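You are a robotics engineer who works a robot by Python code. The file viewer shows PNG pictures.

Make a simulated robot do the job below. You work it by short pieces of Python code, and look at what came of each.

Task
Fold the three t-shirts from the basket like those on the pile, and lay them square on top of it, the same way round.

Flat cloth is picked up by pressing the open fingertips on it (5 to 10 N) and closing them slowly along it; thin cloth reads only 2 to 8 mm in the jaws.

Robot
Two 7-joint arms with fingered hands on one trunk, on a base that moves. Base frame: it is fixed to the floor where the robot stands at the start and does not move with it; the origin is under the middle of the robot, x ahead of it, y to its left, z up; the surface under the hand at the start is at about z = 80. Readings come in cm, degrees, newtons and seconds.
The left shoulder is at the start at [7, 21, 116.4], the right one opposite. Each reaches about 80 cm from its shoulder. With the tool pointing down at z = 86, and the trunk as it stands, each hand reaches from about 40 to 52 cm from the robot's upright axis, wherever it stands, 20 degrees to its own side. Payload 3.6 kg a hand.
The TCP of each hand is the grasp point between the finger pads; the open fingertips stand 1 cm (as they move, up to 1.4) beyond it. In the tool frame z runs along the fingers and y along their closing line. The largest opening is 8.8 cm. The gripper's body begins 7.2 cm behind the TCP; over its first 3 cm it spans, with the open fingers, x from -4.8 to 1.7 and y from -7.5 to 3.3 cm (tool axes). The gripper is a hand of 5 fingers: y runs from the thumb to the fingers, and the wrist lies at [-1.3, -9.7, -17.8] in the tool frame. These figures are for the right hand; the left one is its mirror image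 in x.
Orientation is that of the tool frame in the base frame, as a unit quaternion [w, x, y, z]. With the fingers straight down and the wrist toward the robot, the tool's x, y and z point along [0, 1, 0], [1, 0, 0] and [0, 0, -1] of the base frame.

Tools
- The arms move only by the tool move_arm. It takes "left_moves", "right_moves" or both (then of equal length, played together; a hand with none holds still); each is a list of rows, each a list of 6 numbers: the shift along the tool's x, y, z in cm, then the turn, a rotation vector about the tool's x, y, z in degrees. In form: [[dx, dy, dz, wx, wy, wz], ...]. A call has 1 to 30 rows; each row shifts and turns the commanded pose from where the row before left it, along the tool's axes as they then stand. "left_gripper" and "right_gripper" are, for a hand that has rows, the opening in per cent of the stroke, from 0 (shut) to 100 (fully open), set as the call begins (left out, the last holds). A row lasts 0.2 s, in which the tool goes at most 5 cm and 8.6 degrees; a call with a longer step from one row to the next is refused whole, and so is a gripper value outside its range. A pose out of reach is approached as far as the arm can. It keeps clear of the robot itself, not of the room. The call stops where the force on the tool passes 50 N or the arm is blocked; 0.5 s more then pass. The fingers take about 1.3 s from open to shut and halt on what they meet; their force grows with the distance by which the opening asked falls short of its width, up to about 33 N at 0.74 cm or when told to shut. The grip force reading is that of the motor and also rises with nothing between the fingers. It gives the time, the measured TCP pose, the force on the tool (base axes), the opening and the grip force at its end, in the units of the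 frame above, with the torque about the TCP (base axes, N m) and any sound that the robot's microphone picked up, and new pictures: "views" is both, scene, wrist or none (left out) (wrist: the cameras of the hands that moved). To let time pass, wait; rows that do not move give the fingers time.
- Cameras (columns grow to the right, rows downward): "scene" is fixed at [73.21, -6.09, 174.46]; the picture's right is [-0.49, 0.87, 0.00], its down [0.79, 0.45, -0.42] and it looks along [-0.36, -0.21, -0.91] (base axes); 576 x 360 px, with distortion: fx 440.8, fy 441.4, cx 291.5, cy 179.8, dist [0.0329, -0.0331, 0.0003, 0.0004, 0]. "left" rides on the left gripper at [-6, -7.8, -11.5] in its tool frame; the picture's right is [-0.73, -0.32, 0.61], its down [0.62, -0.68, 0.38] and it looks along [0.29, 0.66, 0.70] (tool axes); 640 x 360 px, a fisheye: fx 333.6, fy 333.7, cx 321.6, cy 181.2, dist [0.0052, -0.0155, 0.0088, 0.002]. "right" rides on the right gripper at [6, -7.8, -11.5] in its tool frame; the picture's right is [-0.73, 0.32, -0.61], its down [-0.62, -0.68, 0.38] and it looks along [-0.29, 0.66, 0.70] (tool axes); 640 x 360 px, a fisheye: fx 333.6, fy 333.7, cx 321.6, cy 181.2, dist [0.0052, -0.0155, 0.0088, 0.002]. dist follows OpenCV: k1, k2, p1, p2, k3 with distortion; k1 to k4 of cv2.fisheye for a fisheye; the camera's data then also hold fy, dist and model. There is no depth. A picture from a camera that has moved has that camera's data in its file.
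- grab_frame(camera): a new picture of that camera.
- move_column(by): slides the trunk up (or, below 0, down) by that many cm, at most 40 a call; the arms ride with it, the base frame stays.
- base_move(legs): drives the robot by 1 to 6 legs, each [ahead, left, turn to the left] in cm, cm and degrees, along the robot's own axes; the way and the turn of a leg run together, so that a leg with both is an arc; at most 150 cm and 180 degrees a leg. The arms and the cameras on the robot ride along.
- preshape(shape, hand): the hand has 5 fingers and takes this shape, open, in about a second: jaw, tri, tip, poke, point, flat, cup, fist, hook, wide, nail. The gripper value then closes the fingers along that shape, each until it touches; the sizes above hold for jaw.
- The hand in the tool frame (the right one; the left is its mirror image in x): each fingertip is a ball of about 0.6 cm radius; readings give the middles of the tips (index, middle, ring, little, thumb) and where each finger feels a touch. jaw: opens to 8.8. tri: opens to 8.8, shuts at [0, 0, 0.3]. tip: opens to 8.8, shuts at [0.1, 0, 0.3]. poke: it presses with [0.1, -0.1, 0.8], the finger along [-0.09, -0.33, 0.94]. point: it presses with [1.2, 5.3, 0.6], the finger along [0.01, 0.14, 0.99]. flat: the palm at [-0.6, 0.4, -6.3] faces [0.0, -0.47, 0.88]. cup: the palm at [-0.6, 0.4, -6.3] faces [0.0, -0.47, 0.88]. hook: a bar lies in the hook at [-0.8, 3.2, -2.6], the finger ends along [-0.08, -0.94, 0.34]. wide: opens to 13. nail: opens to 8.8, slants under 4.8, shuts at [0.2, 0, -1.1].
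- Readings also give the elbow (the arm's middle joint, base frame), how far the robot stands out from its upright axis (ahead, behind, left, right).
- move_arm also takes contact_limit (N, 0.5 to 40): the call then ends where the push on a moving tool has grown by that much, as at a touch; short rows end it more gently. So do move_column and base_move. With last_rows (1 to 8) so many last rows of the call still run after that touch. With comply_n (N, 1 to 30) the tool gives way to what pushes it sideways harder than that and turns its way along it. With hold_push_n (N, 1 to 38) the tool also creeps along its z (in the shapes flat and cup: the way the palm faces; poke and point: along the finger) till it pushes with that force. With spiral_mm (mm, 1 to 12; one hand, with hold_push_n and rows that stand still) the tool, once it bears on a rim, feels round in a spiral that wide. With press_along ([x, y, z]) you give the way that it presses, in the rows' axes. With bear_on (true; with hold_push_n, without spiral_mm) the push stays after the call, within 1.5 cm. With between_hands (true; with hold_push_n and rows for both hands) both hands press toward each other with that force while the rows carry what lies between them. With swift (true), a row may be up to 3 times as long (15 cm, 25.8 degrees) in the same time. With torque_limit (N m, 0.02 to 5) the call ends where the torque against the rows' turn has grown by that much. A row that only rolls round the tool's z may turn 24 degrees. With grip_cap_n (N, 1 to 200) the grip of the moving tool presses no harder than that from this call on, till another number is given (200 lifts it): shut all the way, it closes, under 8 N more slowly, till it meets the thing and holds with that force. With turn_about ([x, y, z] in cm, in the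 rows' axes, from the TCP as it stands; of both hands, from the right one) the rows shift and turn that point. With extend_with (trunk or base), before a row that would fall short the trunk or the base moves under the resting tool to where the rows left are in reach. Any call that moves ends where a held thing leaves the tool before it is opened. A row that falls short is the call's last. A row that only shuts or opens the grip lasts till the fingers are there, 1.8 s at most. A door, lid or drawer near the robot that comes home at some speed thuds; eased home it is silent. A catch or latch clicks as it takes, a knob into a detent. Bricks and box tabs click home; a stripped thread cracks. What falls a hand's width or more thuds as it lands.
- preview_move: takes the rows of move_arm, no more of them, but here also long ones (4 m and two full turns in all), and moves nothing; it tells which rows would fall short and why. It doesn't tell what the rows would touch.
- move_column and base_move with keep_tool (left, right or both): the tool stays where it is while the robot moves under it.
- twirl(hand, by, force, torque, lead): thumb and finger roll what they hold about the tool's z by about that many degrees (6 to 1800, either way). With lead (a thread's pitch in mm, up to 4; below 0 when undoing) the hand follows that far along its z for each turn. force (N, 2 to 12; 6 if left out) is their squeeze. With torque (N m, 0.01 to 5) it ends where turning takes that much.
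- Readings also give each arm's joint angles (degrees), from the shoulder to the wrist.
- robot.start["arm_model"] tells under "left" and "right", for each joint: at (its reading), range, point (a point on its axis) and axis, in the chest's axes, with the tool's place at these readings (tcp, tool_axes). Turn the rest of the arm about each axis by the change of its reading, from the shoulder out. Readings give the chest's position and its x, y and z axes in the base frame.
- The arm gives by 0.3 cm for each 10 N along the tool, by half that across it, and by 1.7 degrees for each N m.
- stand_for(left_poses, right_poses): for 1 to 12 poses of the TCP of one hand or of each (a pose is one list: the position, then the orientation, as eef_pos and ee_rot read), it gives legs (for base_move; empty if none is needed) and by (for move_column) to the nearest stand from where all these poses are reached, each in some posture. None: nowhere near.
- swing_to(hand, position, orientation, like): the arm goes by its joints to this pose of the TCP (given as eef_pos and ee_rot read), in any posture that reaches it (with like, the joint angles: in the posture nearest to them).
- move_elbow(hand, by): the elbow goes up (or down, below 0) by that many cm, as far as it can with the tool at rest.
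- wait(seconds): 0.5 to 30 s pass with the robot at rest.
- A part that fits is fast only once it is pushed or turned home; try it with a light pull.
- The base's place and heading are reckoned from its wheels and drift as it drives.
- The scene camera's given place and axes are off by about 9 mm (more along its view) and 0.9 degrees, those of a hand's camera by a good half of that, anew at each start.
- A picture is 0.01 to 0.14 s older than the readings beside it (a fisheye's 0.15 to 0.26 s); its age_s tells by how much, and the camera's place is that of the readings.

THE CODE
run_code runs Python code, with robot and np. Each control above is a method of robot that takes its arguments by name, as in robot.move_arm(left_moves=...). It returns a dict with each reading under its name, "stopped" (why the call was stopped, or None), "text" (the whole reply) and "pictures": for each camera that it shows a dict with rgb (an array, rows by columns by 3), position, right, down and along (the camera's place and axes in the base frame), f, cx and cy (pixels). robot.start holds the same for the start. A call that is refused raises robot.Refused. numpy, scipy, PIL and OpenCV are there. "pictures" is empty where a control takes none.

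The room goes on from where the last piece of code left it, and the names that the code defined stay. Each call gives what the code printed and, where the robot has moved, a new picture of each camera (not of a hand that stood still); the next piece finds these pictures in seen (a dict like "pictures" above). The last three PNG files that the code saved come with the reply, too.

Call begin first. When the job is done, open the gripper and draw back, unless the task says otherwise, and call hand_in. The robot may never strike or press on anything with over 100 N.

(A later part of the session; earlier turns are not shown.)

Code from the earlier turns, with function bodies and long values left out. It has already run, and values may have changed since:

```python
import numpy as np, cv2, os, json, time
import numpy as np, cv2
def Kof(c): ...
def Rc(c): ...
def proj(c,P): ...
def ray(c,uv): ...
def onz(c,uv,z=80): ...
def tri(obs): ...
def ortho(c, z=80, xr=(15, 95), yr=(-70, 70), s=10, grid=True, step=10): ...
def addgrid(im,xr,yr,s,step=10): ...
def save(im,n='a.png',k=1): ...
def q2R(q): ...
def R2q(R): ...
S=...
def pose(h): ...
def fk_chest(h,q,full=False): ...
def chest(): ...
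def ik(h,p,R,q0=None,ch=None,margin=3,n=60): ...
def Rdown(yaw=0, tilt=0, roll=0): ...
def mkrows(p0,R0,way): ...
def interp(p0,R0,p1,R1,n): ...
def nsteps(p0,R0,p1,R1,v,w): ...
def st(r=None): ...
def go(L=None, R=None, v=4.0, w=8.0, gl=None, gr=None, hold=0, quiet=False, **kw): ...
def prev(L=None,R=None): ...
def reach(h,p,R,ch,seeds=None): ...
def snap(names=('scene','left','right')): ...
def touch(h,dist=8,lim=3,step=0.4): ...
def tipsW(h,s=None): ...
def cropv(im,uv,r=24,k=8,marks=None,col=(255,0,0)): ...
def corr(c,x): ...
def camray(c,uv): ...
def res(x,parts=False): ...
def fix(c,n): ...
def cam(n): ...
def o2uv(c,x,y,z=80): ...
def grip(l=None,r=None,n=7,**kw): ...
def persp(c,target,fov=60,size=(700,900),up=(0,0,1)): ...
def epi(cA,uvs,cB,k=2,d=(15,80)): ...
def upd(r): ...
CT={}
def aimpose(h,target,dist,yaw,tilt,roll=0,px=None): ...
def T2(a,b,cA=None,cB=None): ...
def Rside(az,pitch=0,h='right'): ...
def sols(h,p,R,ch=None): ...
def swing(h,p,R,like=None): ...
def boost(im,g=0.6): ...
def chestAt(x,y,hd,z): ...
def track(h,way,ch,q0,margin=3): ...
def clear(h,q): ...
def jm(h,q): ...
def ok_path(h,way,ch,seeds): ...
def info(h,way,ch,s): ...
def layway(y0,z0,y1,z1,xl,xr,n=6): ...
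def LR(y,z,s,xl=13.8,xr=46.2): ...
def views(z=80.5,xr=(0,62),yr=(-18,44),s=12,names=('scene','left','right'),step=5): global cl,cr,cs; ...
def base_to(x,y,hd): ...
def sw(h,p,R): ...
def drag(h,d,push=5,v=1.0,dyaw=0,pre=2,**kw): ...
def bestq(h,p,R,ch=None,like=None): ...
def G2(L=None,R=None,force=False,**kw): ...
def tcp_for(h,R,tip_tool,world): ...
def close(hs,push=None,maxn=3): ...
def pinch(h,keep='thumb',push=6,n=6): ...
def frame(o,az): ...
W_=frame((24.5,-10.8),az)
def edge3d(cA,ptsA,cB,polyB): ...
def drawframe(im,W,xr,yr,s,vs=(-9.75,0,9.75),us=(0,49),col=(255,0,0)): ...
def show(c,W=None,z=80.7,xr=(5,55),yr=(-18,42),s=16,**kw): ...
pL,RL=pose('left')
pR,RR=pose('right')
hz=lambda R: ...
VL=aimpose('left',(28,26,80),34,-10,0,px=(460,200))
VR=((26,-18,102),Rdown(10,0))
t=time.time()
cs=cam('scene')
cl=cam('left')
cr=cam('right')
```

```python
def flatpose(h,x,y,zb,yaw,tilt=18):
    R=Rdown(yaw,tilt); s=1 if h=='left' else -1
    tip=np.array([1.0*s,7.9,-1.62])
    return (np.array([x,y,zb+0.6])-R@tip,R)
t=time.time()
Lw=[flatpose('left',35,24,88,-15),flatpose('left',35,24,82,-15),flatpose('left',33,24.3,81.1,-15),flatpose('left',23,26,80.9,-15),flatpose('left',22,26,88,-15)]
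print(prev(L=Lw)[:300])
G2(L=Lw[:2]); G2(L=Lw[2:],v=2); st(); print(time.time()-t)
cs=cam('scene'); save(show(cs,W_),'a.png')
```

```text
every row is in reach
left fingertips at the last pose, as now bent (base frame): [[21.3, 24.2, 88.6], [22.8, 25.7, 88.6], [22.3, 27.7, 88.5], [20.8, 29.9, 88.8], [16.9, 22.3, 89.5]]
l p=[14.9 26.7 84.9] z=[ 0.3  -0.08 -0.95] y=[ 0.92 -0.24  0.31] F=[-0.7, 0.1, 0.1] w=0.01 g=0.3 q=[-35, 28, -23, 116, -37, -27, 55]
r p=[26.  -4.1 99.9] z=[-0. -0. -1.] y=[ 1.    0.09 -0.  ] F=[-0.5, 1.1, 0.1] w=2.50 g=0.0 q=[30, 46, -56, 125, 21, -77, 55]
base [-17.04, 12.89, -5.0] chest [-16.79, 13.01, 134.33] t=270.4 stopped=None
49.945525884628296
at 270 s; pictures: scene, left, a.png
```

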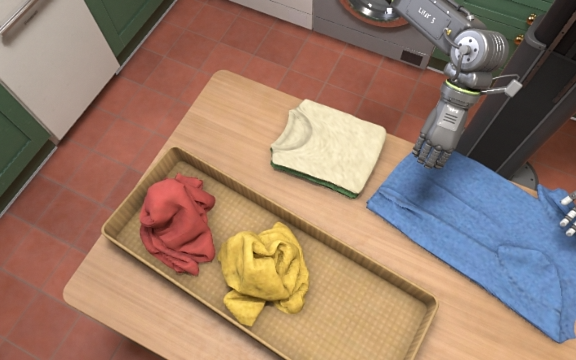

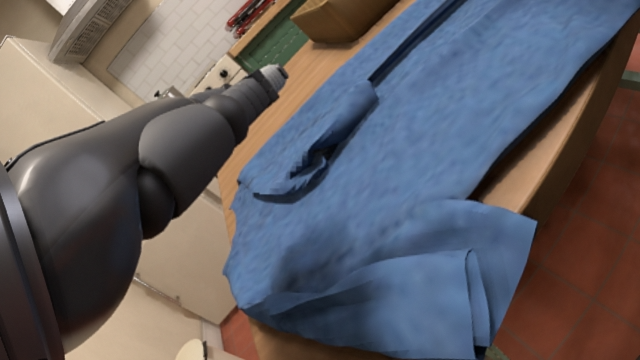

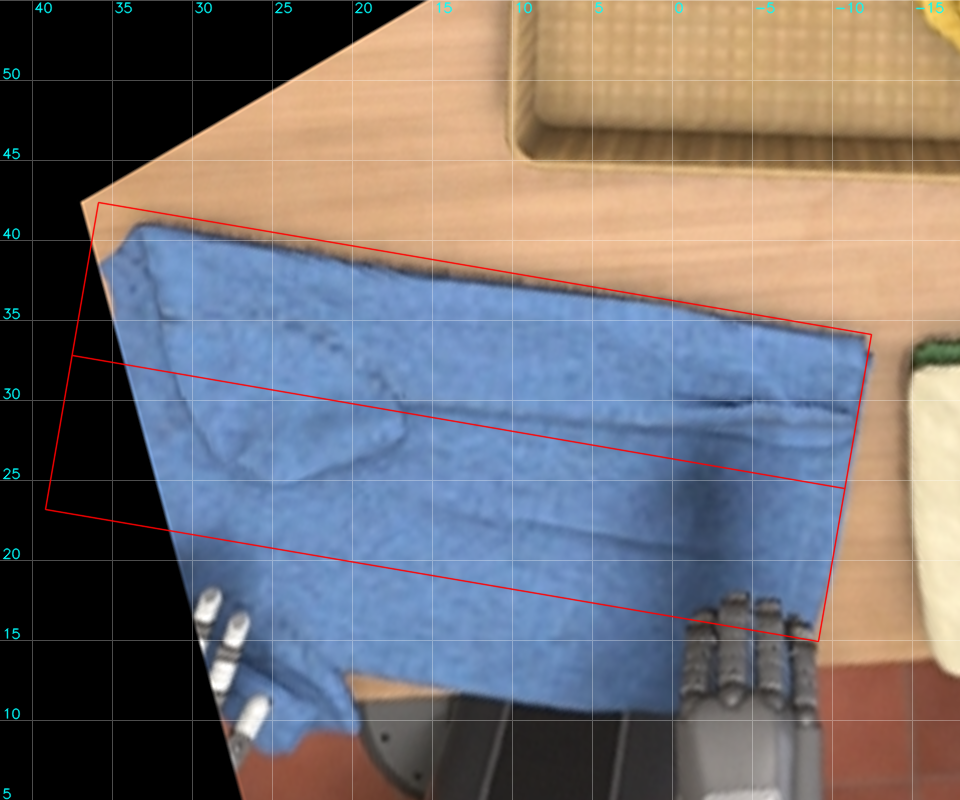

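```python
def touch2(dist=2,lim=3,step=0.3):
    for h in('left','right'): touch(h,dist,lim,step)
def move2push(L,R,push=4,v=1.2,w=3,pre=1):
    a={}; tg={h:t for h,t in(('left',L),('right',R)) if t is not None}
    n=max(nsteps(*pose(h),np.array(t[0],float),t[1],v,w) for h,t in tg.items())
    for h,t in tg.items():
        p,Rm=pose(h); a[h+'_moves']=[[0.]*6]*pre+mkrows(p,Rm,interp(p,Rm,np.array([t[0][0],t[0][1],p[2]]),t[1],n))
    return upd(robot.move_arm(**a,hold_push_n=push))
t=time.time()
G2(L=((24,30,92),Rdown(-15,10)))
r=upd(robot.preshape(shape='jaw',hand='left'))
Rg=Rdown(-10,0)
pl=W_(39,2.5); pr=W_(8,2.5)
sw('left',pl+[0,0,90],Rg)
G2(L=[(pl+[0,0,88],Rg),(pl+[0,0,82.3],Rg)],R=[(pr+[0,0,88],Rg),(pr+[0,0,82.3],Rg)],gl=60,gr=60)
touch2(); st()
Rg2=Rdown(-8,0)
move2push((pl+[6.5,-0.3,0],Rg2),(pr+[7.8,-0.2,0],Rg2)); st()
VL=((17,31,99),Rdown(-12,-5))
G2(L=[(pose('left')[0]+[0,0,6],None),VL],R=[(pose('right')[0]+[0,0,6],None),((20,-14,98),Rdown(5,0))],gl=50,gr=45); print(time.time()-t)
cs=cam('scene'); cl=cam('left'); cr=cam('right'); save(show(cs),'a.png'); save(show(cl),'b.png')
```

```text
l p=[33.4 27.  81.4] z=[ 0.  0. -1.] y=[ 0.99 -0.17 -0.  ] F=[1.0, 0.4, 1.7] w=3.11 g=1.2 q=[29, 39, -70, 86, 8, -44, 65]
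r p=[28.2 -3.4 81.4] z=[-0. -0. -1.] y=[ 0.99 -0.17 -0.  ] F=[-0.4, -0.8, 1.9] w=5.27 g=0.1 q=[21, 30, -62, 90, -3, -59, 71]
base [-17.04, 12.89, -5.0] chest [-16.64, 13.09, 134.47] t=279.1 stopped=stopped in row 6 (right hand): the force on the tool changed by as much as was asked; the commanded pose now lies on the row's line, as far along as the tool got
Traceback (most recent call last):
  File "code70", line 19, in <module>
    move2push((pl+[6.5,-0.3,0],Rg2),(pr+[7.8,-0.2,0],Rg2)); st()
    ~~~~~~~~~^^^^^^^^^^^^^^^^^^^^^^^^^^^^^^^^^^^^^^^^^^^^^
  File "code70", line 9, in move2push
    return upd(robot.move_arm(**a,hold_push_n=push))
               ~~~~~~~~~~~~~~^^^^^^^^^^^^^^^^^^^^^^
Refused: the rows must be a list of 1 to 30 entries
at 279 s; pictures: scene, right, left
```

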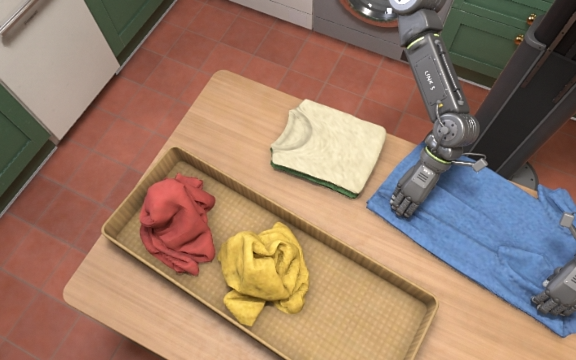

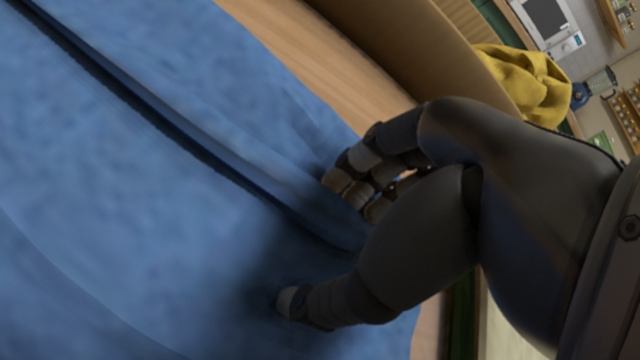

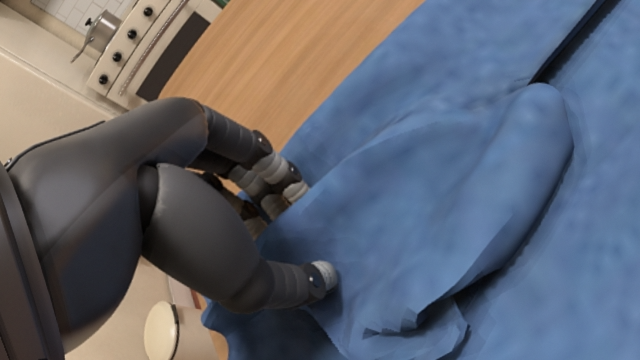

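```python
def move2push(L,R,push=4,v=1.2,w=3,pre=1):
    a={}; tg={h:(np.array([t[0][0],t[0][1],pose(h)[0][2]]),t[1]) for h,t in(('left',L),('right',R)) if t is not None}
    n=max(nsteps(*pose(h),*t,v,w) for h,t in tg.items())
    for h,t in tg.items():
        p,Rm=pose(h); a[h+'_moves']=[[0.]*6]*pre+mkrows(p,Rm,interp(p,Rm,*t,n))
    return upd(robot.move_arm(**a,hold_push_n=push))
t=time.time(); print(S['left_fingertips'])
move2push((pl+[6.5,-0.3,0],Rg2),(pr+[7.8,-0.2,0],Rg2)); st()
VL=((17,31,99),Rdown(-12,-5))
G2(L=[(pose('left')[0]+[0,0,6],None)],R=[(pose('right')[0]+[0,0,6],None)])
G2(L=[VL],R=[((20,-14,98),Rdown(5,0))],gl=50,gr=45,force=True); st(); print(time.time()-t)
cs=cam('scene'); cl=cam('left'); cr=cam('right'); save(show(cs),'a.png'); save(show(cl),'b.png')
```

```text
[[-0.52, 2.02, 0.22], [1.0, 2.11, 0.32], [2.27, 1.51, 0.12], [3.56, 1.67, -1.09], [0.04, -2.03, 0.21]]
l p=[40.  27.  81.4] z=[-0. -0. -1.] y=[ 0.99 -0.14 -0.  ] F=[-2.1, 0.1, 3.3] w=3.06 g=1.0 q=[37, 32, -70, 70, 17, -39, 57]
r p=[35.9 -3.7 81.2] z=[-0.  0. -1.] y=[ 0.99 -0.14 -0.  ] F=[-0.4, 0.2, 3.4] w=5.28 g=0.1 q=[30, 22, -61, 71, 5, -51, 62]
base [-17.04, 12.89, -5.0] chest [-16.78, 13.11, 134.42] t=281.4 stopped=None
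l p=[17.2 30.9 98.8] z=[-0.08  0.02 -1.  ] y=[ 0.97 -0.21 -0.08] F=[0.2, 0.2, 0.3] w=4.40 g=0.0 q=[24, 72, -67, 143, 16, -69, 72]
r p=[ 19.9 -13.9  98.1] z=[ 0.01  0.   -1.  ] y=[1.   0.09 0.01] F=[0.6, 0.5, 0.3] w=3.95 g=0.0 q=[18, 71, -54, 132, 20, -56, 61]
base [-17.04, 12.89, -5.0] chest [-16.79, 13.18, 134.48] t=284.3 stopped=None
99.30303359031677
at 284 s; pictures: scene, right, left, a.png, b.png
```

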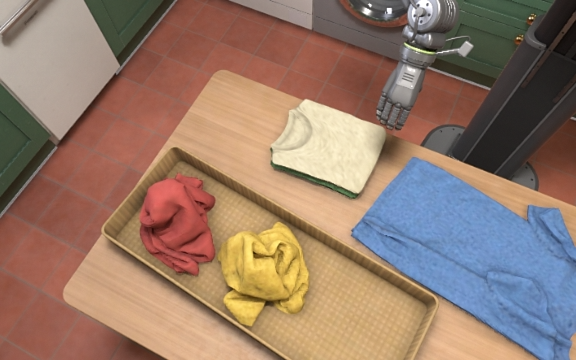

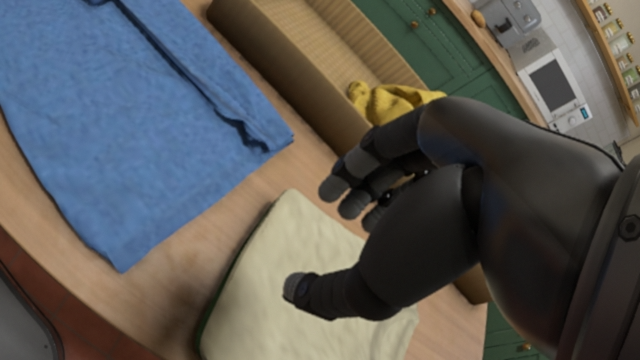

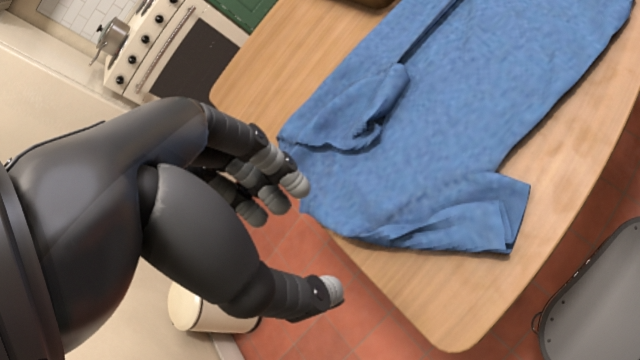

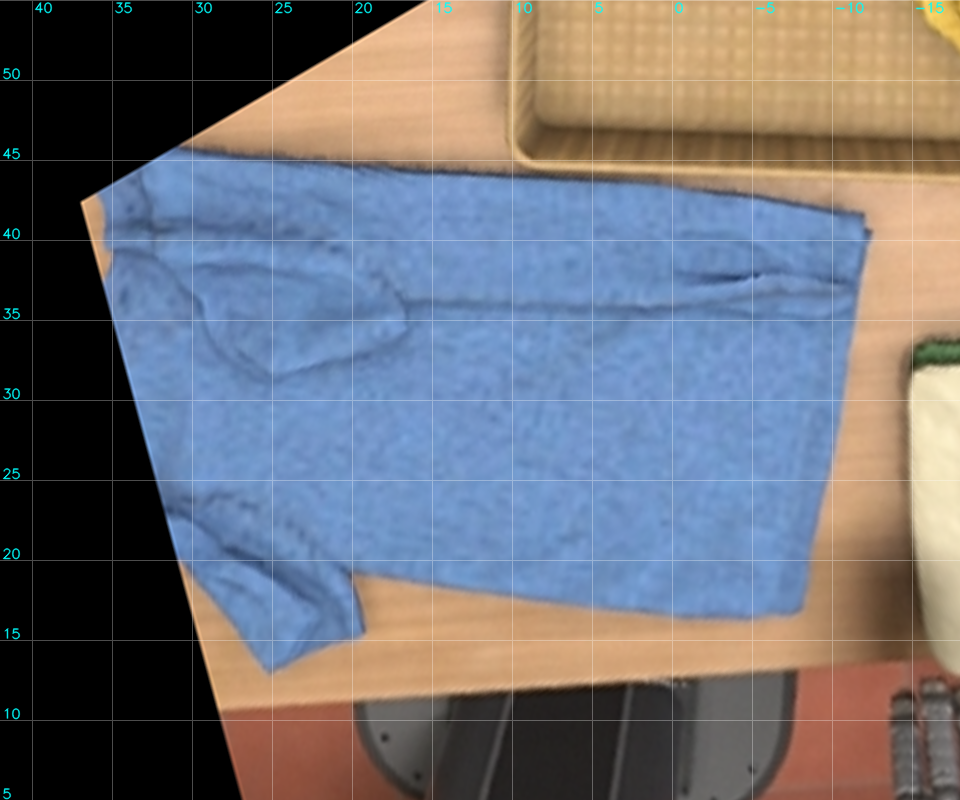

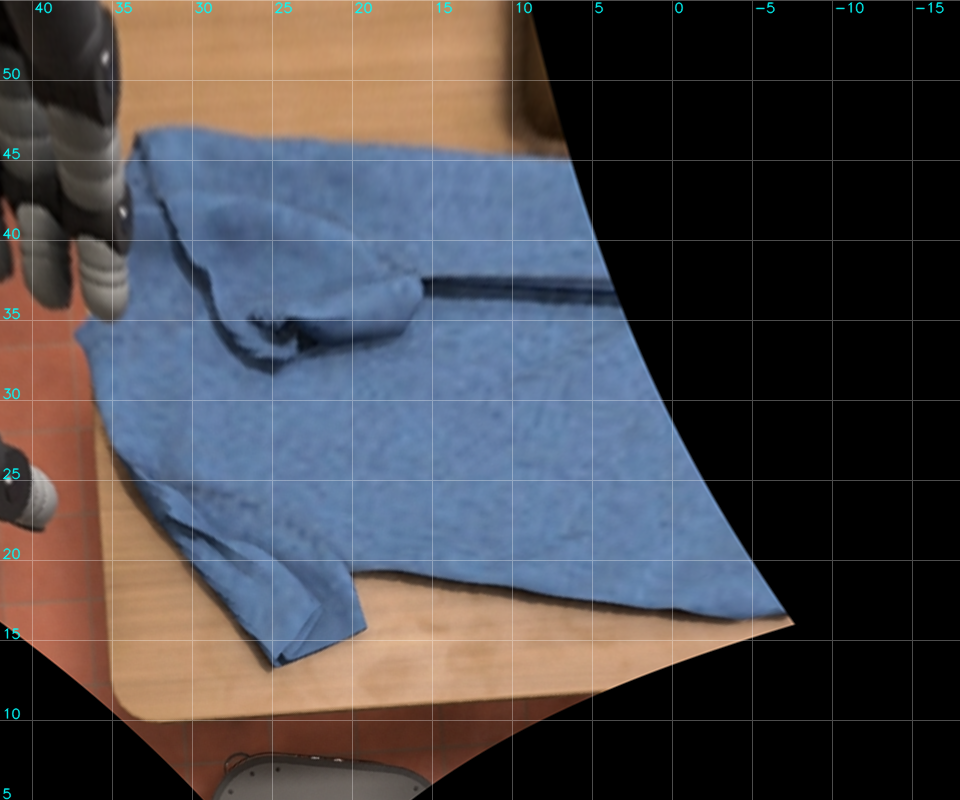

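```python
def tippose(h,x,y,zb,R,which=1):
    tip=np.array(S[h+'_fingertips'][which])
    return (np.array([x,y,zb+0.6])-R@tip,R)
t=time.time()
Rg=Rdown(-55,-15); d=np.array([-.574,.819])
s0=np.array([19.2,24.4])-d*2.2
Lw=[tippose('left',*s0,85,Rg),tippose('left',*s0,80.55,Rg)]
print(prev(L=Lw)[:200])
G2(L=Lw,v=3.5); st(); c0=cam('left')
G2(L=[tippose('left',*(s0+d*5),80.55,Rg)],v=1.2); c1=cam('left'); print(time.time()-t)
save(np.hstack([boost(c['rgb'][60:,180:500],.8) for c in(c0,c1)]),'a.png',2.6)
```

```text
every row is in reach
left fingertips at the last pose, as now bent (base frame): [[19.2, 21.9, 81.2], [20.3, 22.7, 81.2], [21.5, 23.5, 81.4], [22.8, 23.8, 82.5], [16.5, 26.6, 82.7]]
l p=[18.2 24.4 82. ] z=[-0.15  0.21 -0.97] y=[ 0.55 -0.79 -0.26] F=[0.5, 1.1, 0.2] w=4.40 g=0.1 q=[32, 47, -84, 105, 32, -46, 21]
r p=[ 19.8 -14.   98.1] z=[ 0.  0. -1.] y=[1.   0.09 0.  ] F=[0.9, -0.8, -0.1] w=3.95 g=0.0 q=[18, 71, -54, 132, 20, -56, 61]
base [-17.04, 12.89, -5.0] chest [-16.72, 13.11, 134.67] t=286.5 stopped=None
39.458515644073486
at 288 s; pictures: scene, left, a.png
```

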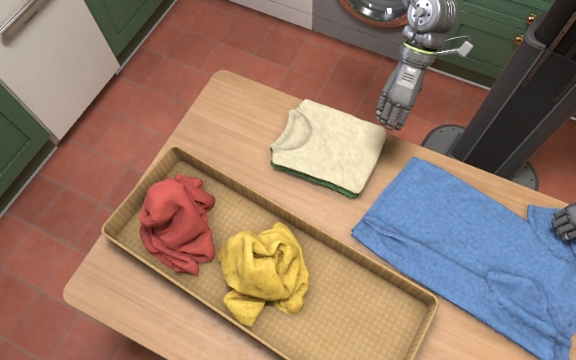

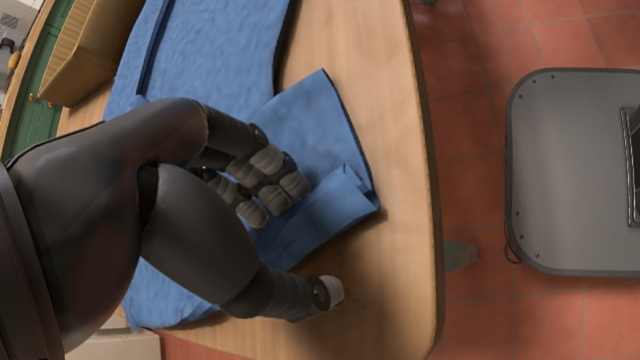

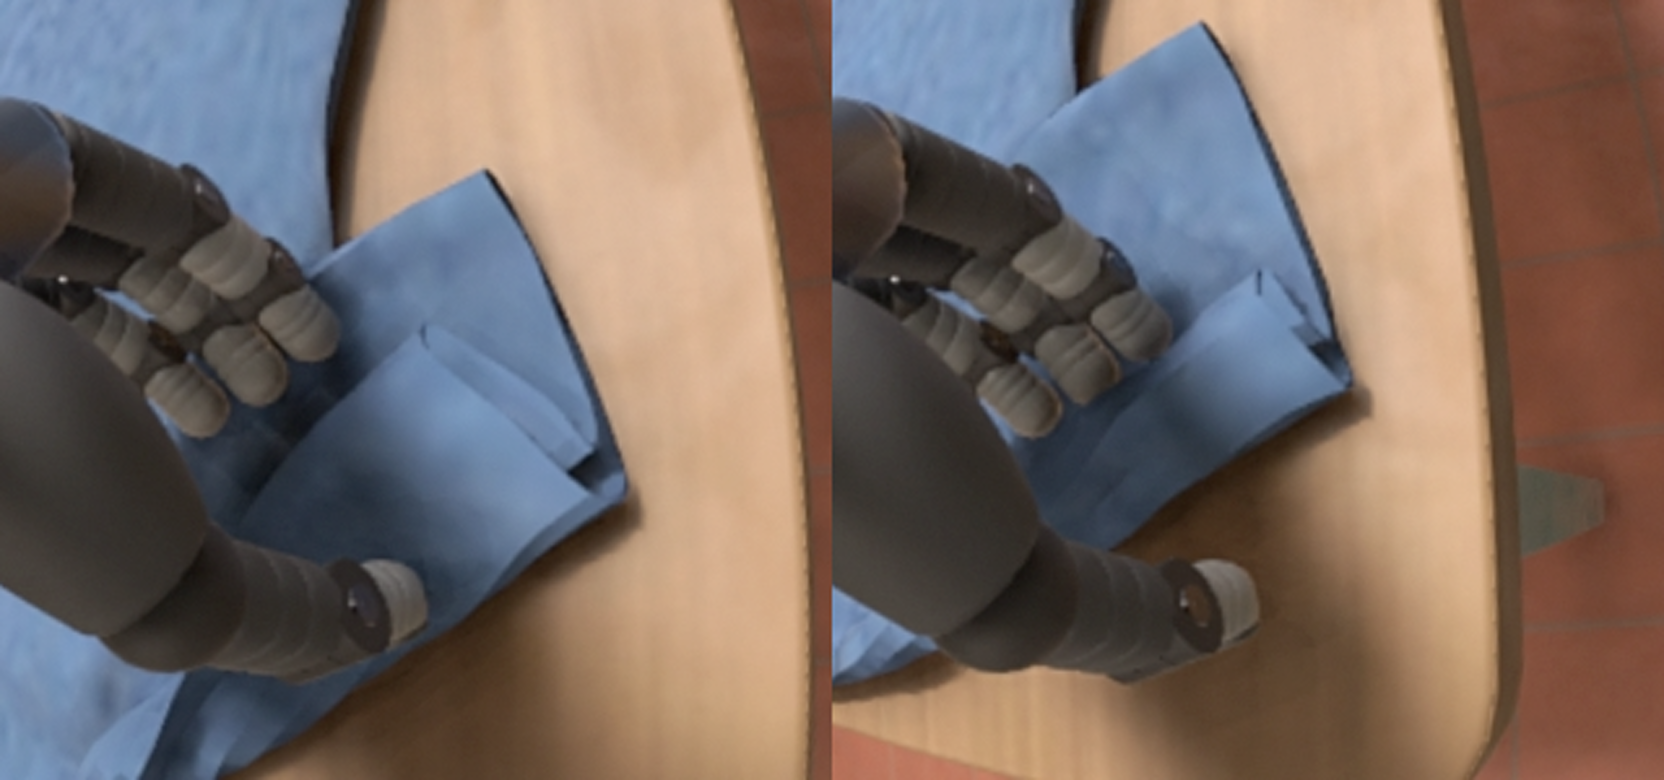

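```python
t=time.time()
G2(L=[tippose('left',*(s0+d*11),80.55,Rg)],v=1.2); c0=cam('left')
G2(L=[tippose('left',*(s0+d*11),86,Rg),((17,31,97),Rdown(-20,-5))],v=4); st(); print(time.time()-t)
cs=cam('scene'); cl=cam('left'); save(show(cs),'a.png'); save(show(cl),'b.png'); save(boost(c0['rgb'][60:,180:500],.8),'c.png',2.6)
```

```text
l p=[16.8 31.  97. ] z=[-0.08  0.03 -1.  ] y=[ 0.94 -0.34 -0.08] F=[-0.1, -0.1, 0.2] w=4.40 g=0.0 q=[24, 73, -70, 140, 15, -60, 65]
r p=[ 19.8 -13.9  98.2] z=[ 0.  0. -1.] y=[1.   0.09 0.  ] F=[-0.3, -0.4, -0.2] w=3.95 g=0.1 q=[18, 71, -54, 132, 20, -56, 61]
base [-17.04, 12.89, -5.0] chest [-16.72, 13.09, 134.5] t=291.6 stopped=None
51.172815799713135
at 292 s; pictures: scene, left, a.png, b.png, c.png
```

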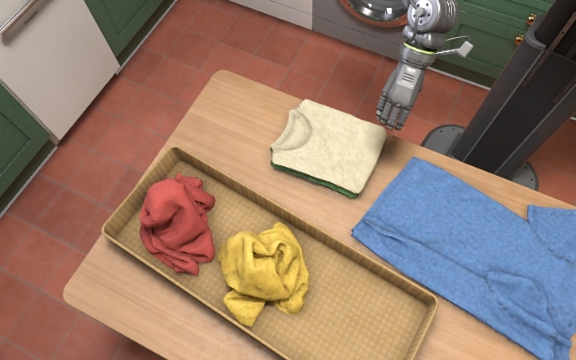

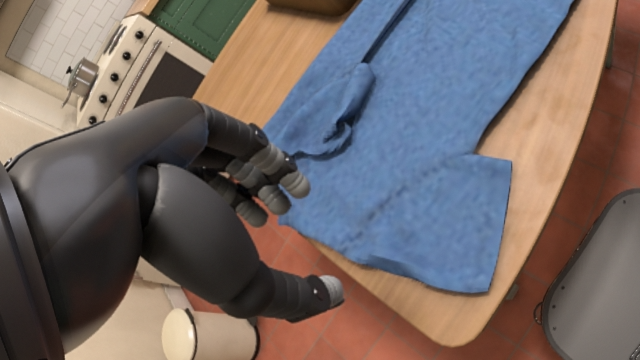

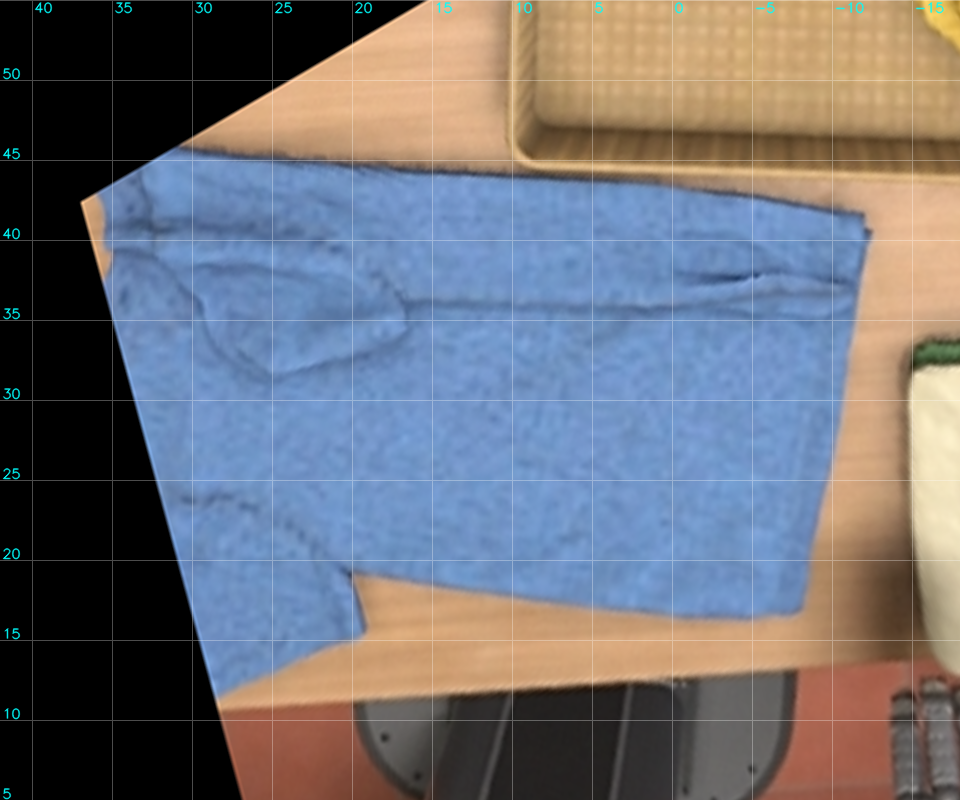

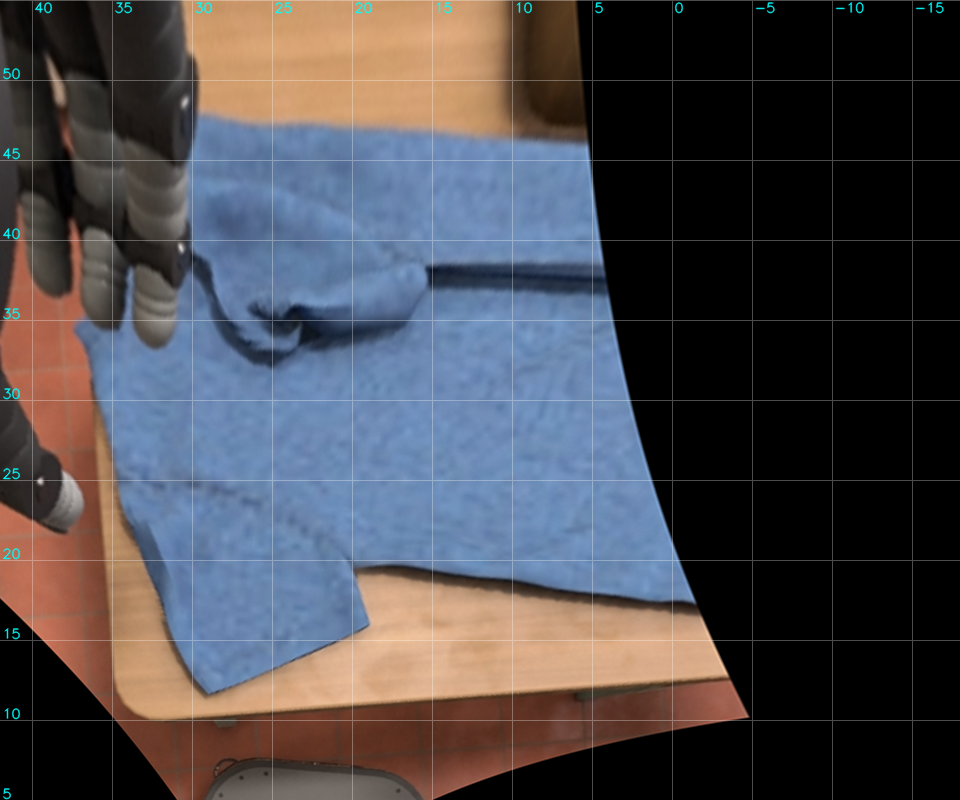

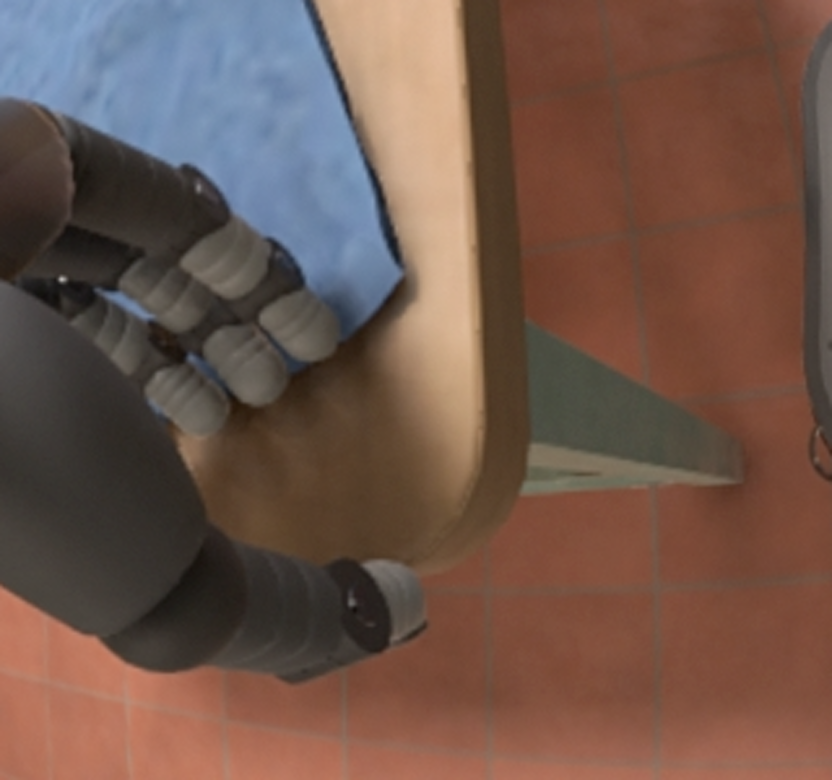

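```python
def edgepose(E,yaw,out,z,inside=1.2):
    # out: which digit is outside the edge
    tl=4.4 if out=='thumb' else -1.8
    R=Rdown(yaw,tl); d=np.array([np.cos(np.radians(yaw)),np.sin(np.radians(yaw)),0])
    p=np.array([E[0],E[1],z])+d*inside*(1 if out=='thumb' else -1)
    return p,R
def pinch2(hs,push=6):
    # hs: {hand: digit that stays ('thumb'/'fingers')}
    a={}
    for h,k in hs.items():
        s=(-1 if k=='thumb' else 1)*(S[h+'_gripper_width']-1.5)/2/3.3
        a[h+'_moves']=[[0,s,0,0,0,0]]*3+[[0.]*6]; a[h+'_gripper']=17
    upd(robot.move_arm(**a,hold_push_n=push,grip_cap_n=12))
def finish(hs):
    a={}
    for h in hs: a[h+'_moves']=[[0,0,-0.1,0,0,0]]+[[0.]*6]*2; a[h+'_gripper']=0
    upd(robot.move_arm(**a,grip_cap_n=12))
def handpics(hs=('left','right')):
    return np.hstack([boost(cam(h)['rgb'][100:,180:460],.7) for h in hs])
t=time.time()
az=82.2; W_=frame((32.2,-10.6),az)
EL=(12.5,26.3); ER=(16.4,-4.0)
Lw=[edgepose(EL,22,'thumb',z,1.4) for z in(87,82.2)]; Rw=[edgepose(ER,-4,'thumb',z,1.4) for z in(87,82.2)]
print(prev(L=Lw,R=Rw)[:400]); print(bestq('left',*Lw[1]),bestq('right',*Rw[1]))
```

```text
every row is in reach
left fingertips at the last pose, as now bent (base frame): [[16.6, 27.5, 82.1], [16.1, 28.7, 82.1], [15.5, 30.0, 82.4], [15.2, 31.3, 83.5], [11.2, 25.8, 81.8]]
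right fingertips at the last pose, as now bent (base frame): [[20.5, -3.8, 81.8], [20.4, -5.2, 81.8], [20.3, -6.6, 82.0], [20.3, -7.9, 83.1], [15.3, -4.0, 81.5]]
[-12.96934169  31.52331151 -50.77462841 112.06054125 -33.62655871
 -76.98278938  91.31539187] [  4.7627502   40.15983037 -61.52785462 107.5539136  -18.79987161
 -58.00033053  77.11579582]
at 292 s; pictures: scene
```

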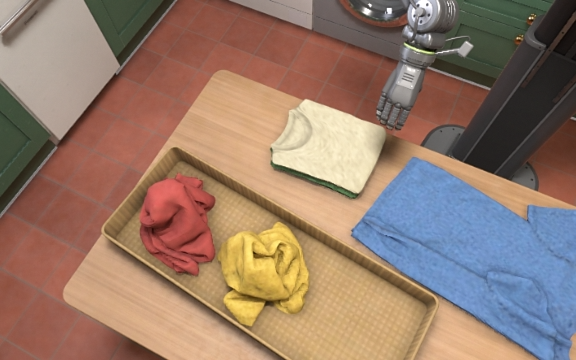

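```python
t=time.time()
G2(L=Lw,R=Rw,gl=45,gr=45,v=4); touch2(); st(); a0=handpics()
pinch2({'left':'fingers','right':'fingers'}); st(); print(S['left_fingertips'],S['right_fingertips']); a1=handpics()
save(np.vstack([a0,a1]),'a.png',2.2); print(time.time()-t)
```

```text
l p=[13.8 26.8 81.2] z=[ 0.06  0.03 -1.  ] y=[0.92 0.38 0.07] F=[0.3, -0.4, 3.4] w=3.90 g=0.0 q=[-21, 24, -39, 110, -38, -69, 82]
r p=[17.7 -4.1 81.1] z=[ 0.07 -0.   -1.  ] y=[ 1.   -0.07  0.07] F=[0.2, -2.0, 1.6] w=3.96 g=0.1 q=[5, 39, -62, 106, -19, -57, 78]
base [-17.04, 12.89, -5.0] chest [-16.87, 13.04, 134.5] t=297.1 stopped=stopped in row 6 (right hand): the force on the tool changed by as much as was asked; the commanded pose now lies on the row's line, as far along as the tool got
l p=[14.9 27.3 80.9] z=[ 0.07  0.03 -1.  ] y=[0.92 0.37 0.08] F=[-1.0, -0.4, 2.7] w=1.37 g=4.9 q=[-20, 24, -38, 109, -37, -68, 82]
r p=[19.  -4.1 80.9] z=[ 0.07 -0.   -1.  ] y=[ 1.   -0.07  0.07] F=[0.2, 0.0, 2.6] w=1.34 g=6.9 q=[6, 38, -62, 104, -18, -56, 77]
base [-17.04, 12.89, -5.0] chest [-16.86, 13.06, 134.47] t=298.5 stopped=None
[[-0.51, 0.94, 0.17], [0.88, 1.12, 0.15], [2.32, 0.91, 0.0], [3.59, 0.98, -1.07], [-0.06, -0.35, -0.12]] [[0.56, 0.88, 0.22], [-0.82, 1.09, 0.2], [-2.33, 0.9, -0.02], [-3.55, 1.13, -0.95], [0.07, -0.34, -0.05]]
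90.60285544395447
at 299 s; pictures: scene, right, left, a.png
```

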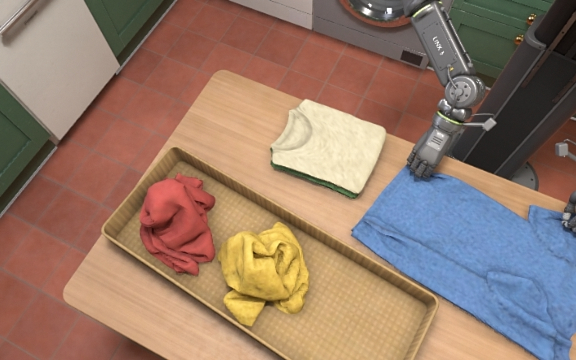

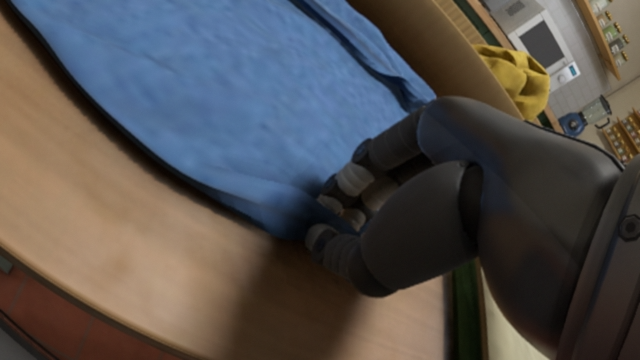

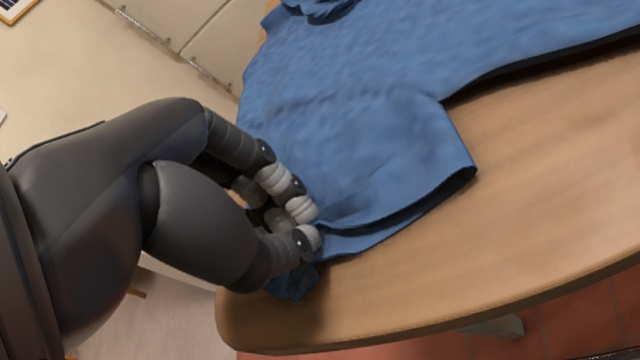

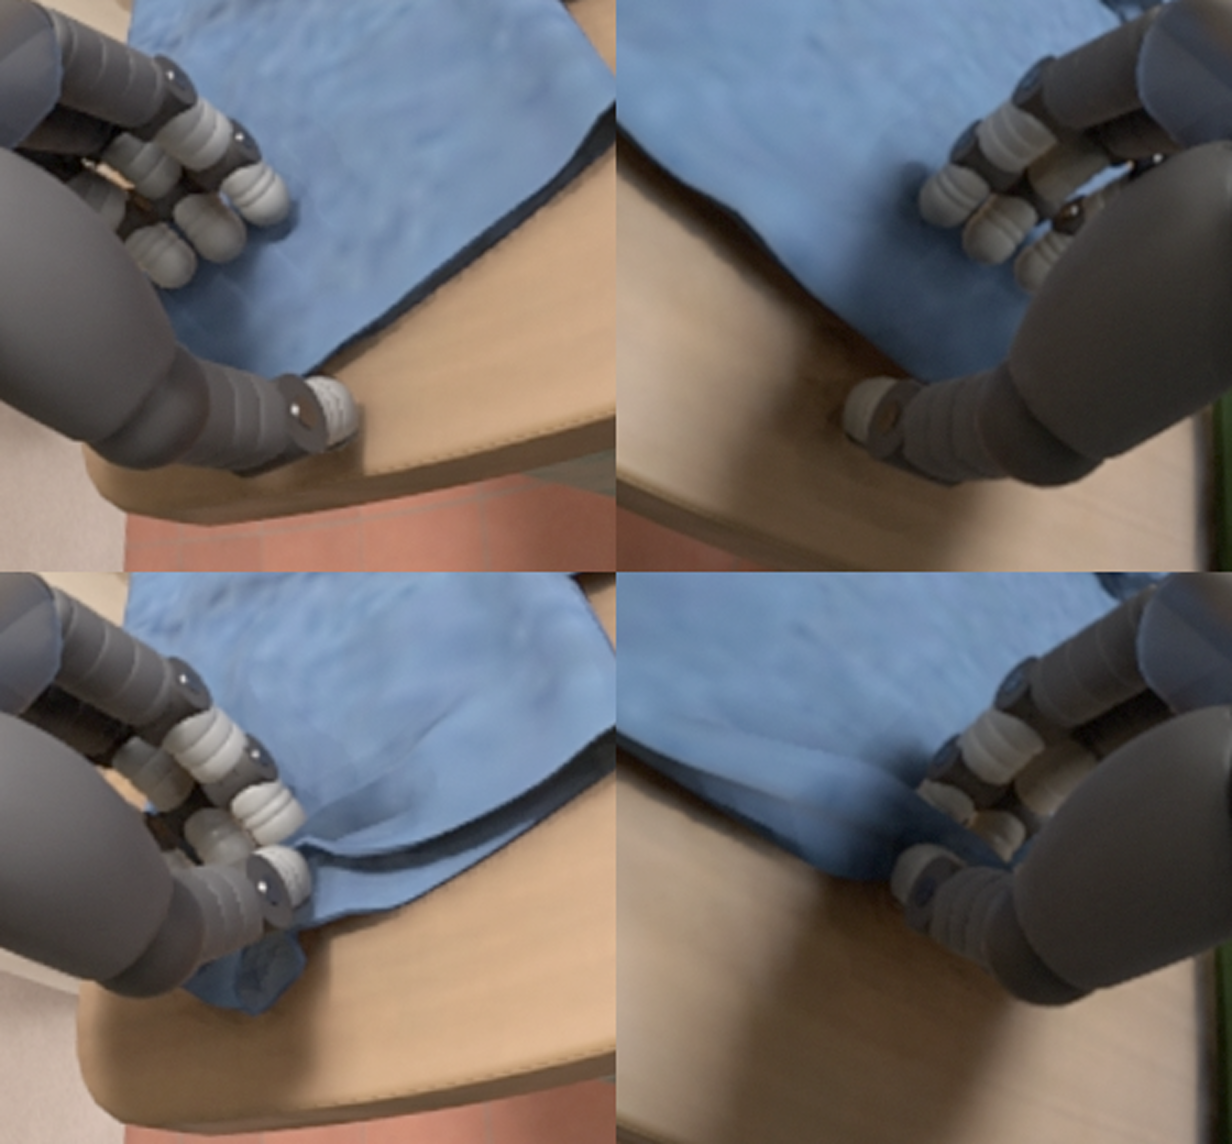

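```python
t=time.time()
finish(['left','right'])
pL,RL=pose('left'); pR,RR=pose('right')
G2(L=(pL+[0.6,0,3.5],Rdown(17,0)),R=(pR+[0.4,0,2.5],Rdown(-5,0)),v=1.5); st()
save(handpics(),'a.png',2.8); print(time.time()-t)
```

```text
l p=[15.6 27.3 84.5] z=[ 0. -0. -1.] y=[ 0.96  0.29 -0.  ] F=[0.0, 0.2, -0.3] w=0.16 g=11.7 q=[-19, 28, -36, 118, -25, -72, 72]
r p=[19.3 -4.2 83.4] z=[ 0.    0.01 -1.  ] y=[ 1.   -0.09 -0.  ] F=[0.7, -0.3, -0.3] w=0.39 g=12.4 q=[9, 40, -61, 109, -9, -62, 72]
base [-17.04, 12.89, -5.0] chest [-16.72, 13.05, 134.38] t=301.4 stopped=None
64.6569402217865
at 302 s; pictures: scene, right, left, a.png
```

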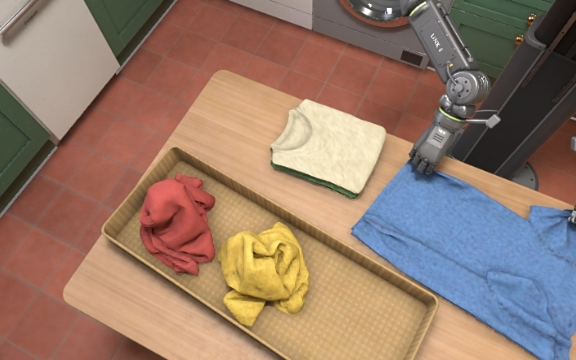

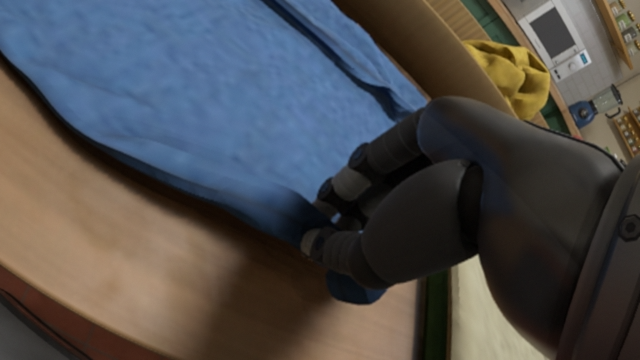

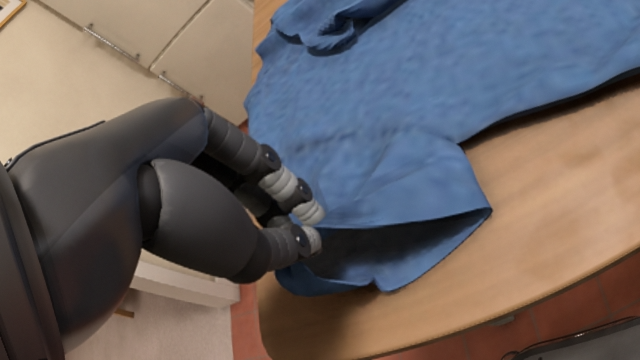

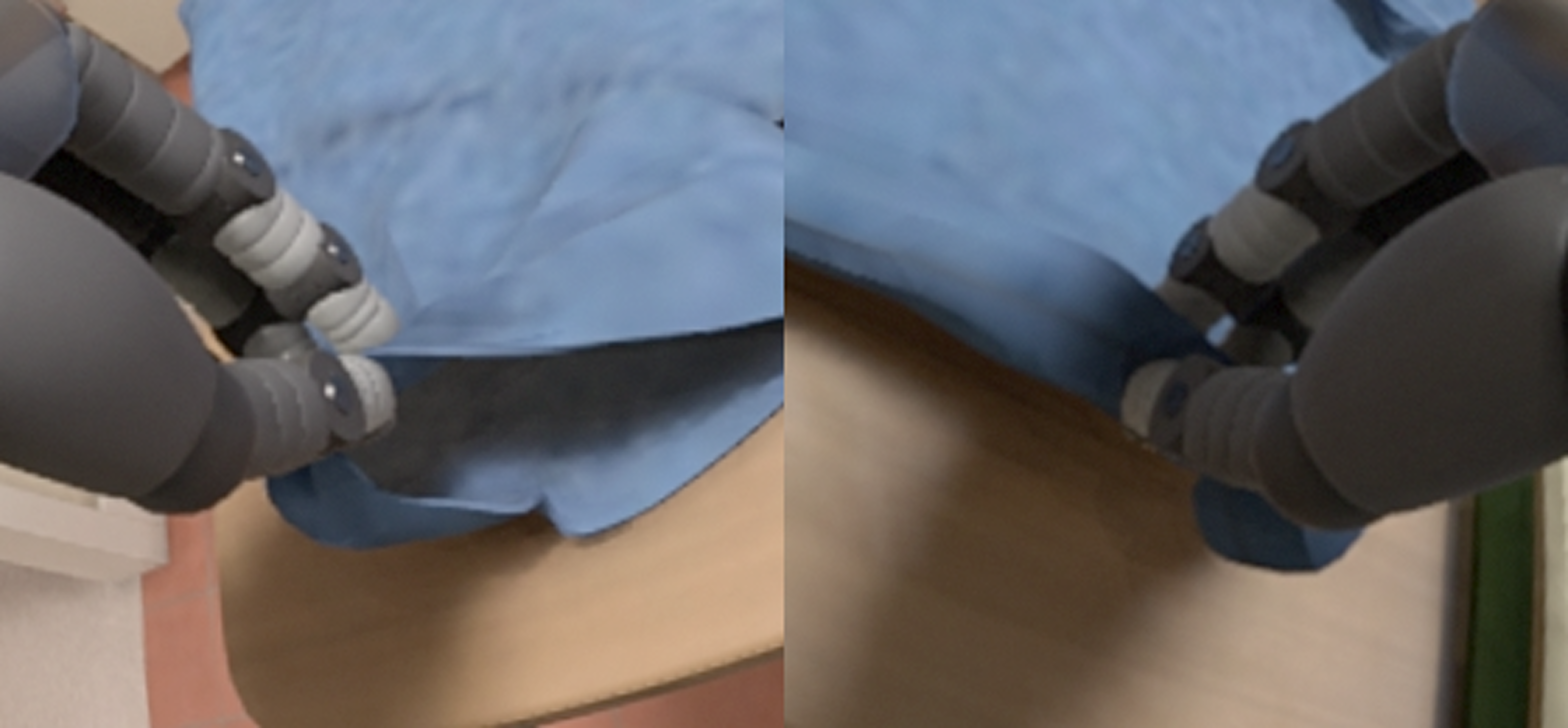

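```python
t=time.time()
Lw=[(W_(34.8,v,z),Rdown(y,tl)) for v,z,y,tl in[(-19.4,89.5,8,-8),(-10.1,93,-8,-18),(-1.8,90.3,-22,-27),(1.7,86.5,-32,-32),(2.7,83.8,-38,-35)]]
Rw=[(W_(4.0,v,z),Rdown(-8,tl)) for v,z,tl in[(-13,84.7,-8),(-10.1,85.7,-20),(-7.4,85,-32),(-6.2,83.8,-40),(-5.7,82.5,-45)]]
G2(L=Lw,R=Rw,v=2.2,w=6); st(); print(time.time()-t)
cs=cam('scene'); save(show(cs,W_),'a.png')
```

```text
Traceback (most recent call last):
  File "code77", line 5, in <module>
    G2(L=Lw,R=Rw,v=2.2,w=6); st(); print(time.time()-t)
    ~~^^^^^^^^^^^^^^^^^^^^^
  File "code50", line 25, in G2
    if not tx.startswith('every') and not force: raise RuntimeError('\n'.join(l for l in tx.split('\n') if 'fingertips' not in l))
                                                 ^^^^^^^^^^^^^^^^^^^^^^^^^^^^^^^^^^^^^^^^^^^^^^^^^^^^^^^^^^^^^^^^^^^^^^^^^^^^^^^^^
RuntimeError: left hand would fall short: row 2, 3, 4, 5 (row 2: the arm would meet the robot's body; short by 6.8 cm and 13.0 degrees; another posture of the arm reaches the last pose; with extend_with the robot looks for a place from which the rows are in reach)
at 302 s; pictures: scene
```

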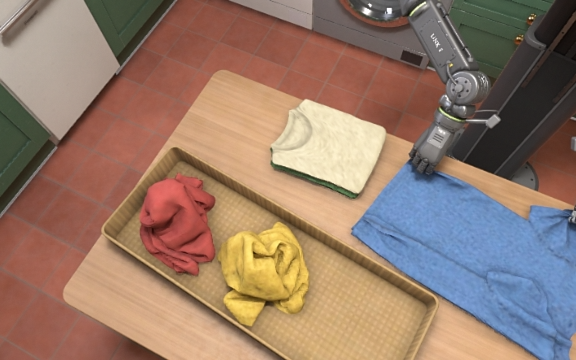

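```python
print(S['left_elbow'],S['right_elbow'])
upd(robot.move_elbow(hand='left',by=12)); st(); print(S['left_elbow'])
tx=prev(L=Lw,R=Rw); print(tx[:500])
if tx.startswith('every'):
    t=time.time(); G2(L=Lw,R=Rw,v=2.2,w=6); st(); print(time.time()-t)
    cs=cam('scene'); save(show(cs,W_),'a.png')
```

```text
[-14.01, 46.96, 107.21] [-7.87, -26.45, 109.68]
l p=[15.5 27.3 84.5] z=[ 0. -0. -1.] y=[0.96 0.29 0.  ] F=[0.0, 0.1, 0.8] w=0.14 g=11.6 q=[0, 42, -61, 118, -18, -80, 93]
r p=[19.3 -4.2 83.4] z=[ 0.    0.01 -1.  ] y=[ 1.   -0.09 -0.  ] F=[0.1, 0.2, 0.2] w=0.39 g=11.9 q=[9, 40, -61, 109, -9, -62, 72]
base [-17.04, 12.89, -5.0] chest [-16.7, 13.07, 134.34] t=303.1 stopped=None
[-5.24, 51.83, 109.82]
left hand would fall short: row 2, 3, 4, 5 (row 2: the arm would meet the robot's body; short by 6.8 cm and 13.0 degrees; another posture of the arm reaches the last pose; with extend_with the robot looks for a place from which the rows are in reach)
left fingertips at the last pose, as now bent (base frame): [[39.5, 22.9, 83.0], [40.3, 24.1, 83.1], [41.0, 25.3, 83.7], [42.4, 25.9, 84.5], [39.3, 23.9, 83.8]]
right fingertips at the last pose, as now bent (base frame): [[27.6, -5.3, 81.7], [27.3,
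at 303 s; pictures: scene
```

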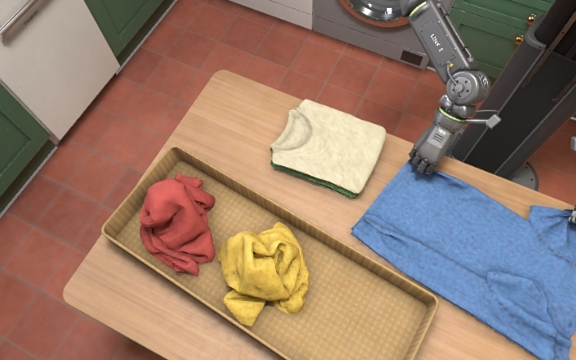

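```python
pts=[(-19.4,89.5),(-10.1,93),(-1.8,90.3),(1.7,86.5),(2.7,83.8)]
for ys,ts in [((0,-20,-32,-38,-40),(0,-3,-14,-24,-32)),((0,-25,-40,-45,-45),(3,0,-10,-20,-28)),((0,-25,-40,-50,-55),(3,0,-12,-24,-35)),((0,-20,-30,-38,-40),(5,5,0,-10,-20))]:
    Lw=[(W_(34.8,v,z),Rdown(y,tl)) for (v,z),y,tl in zip(pts,ys,ts)]
    print(ys,ts,prev(L=Lw,R=Rw).split('fingertips')[0][:330])
```

```text
(0, -20, -32, -38, -40) (0, -3, -14, -24, -32) every row is in reach
left 
(0, -25, -40, -45, -45) (3, 0, -10, -20, -28) every row is in reach
left 
(0, -25, -40, -50, -55) (3, 0, -12, -24, -35) every row is in reach
left 
(0, -20, -30, -38, -40) (5, 5, 0, -10, -20) every row is in reach
left
at 303 s; pictures: scene
```

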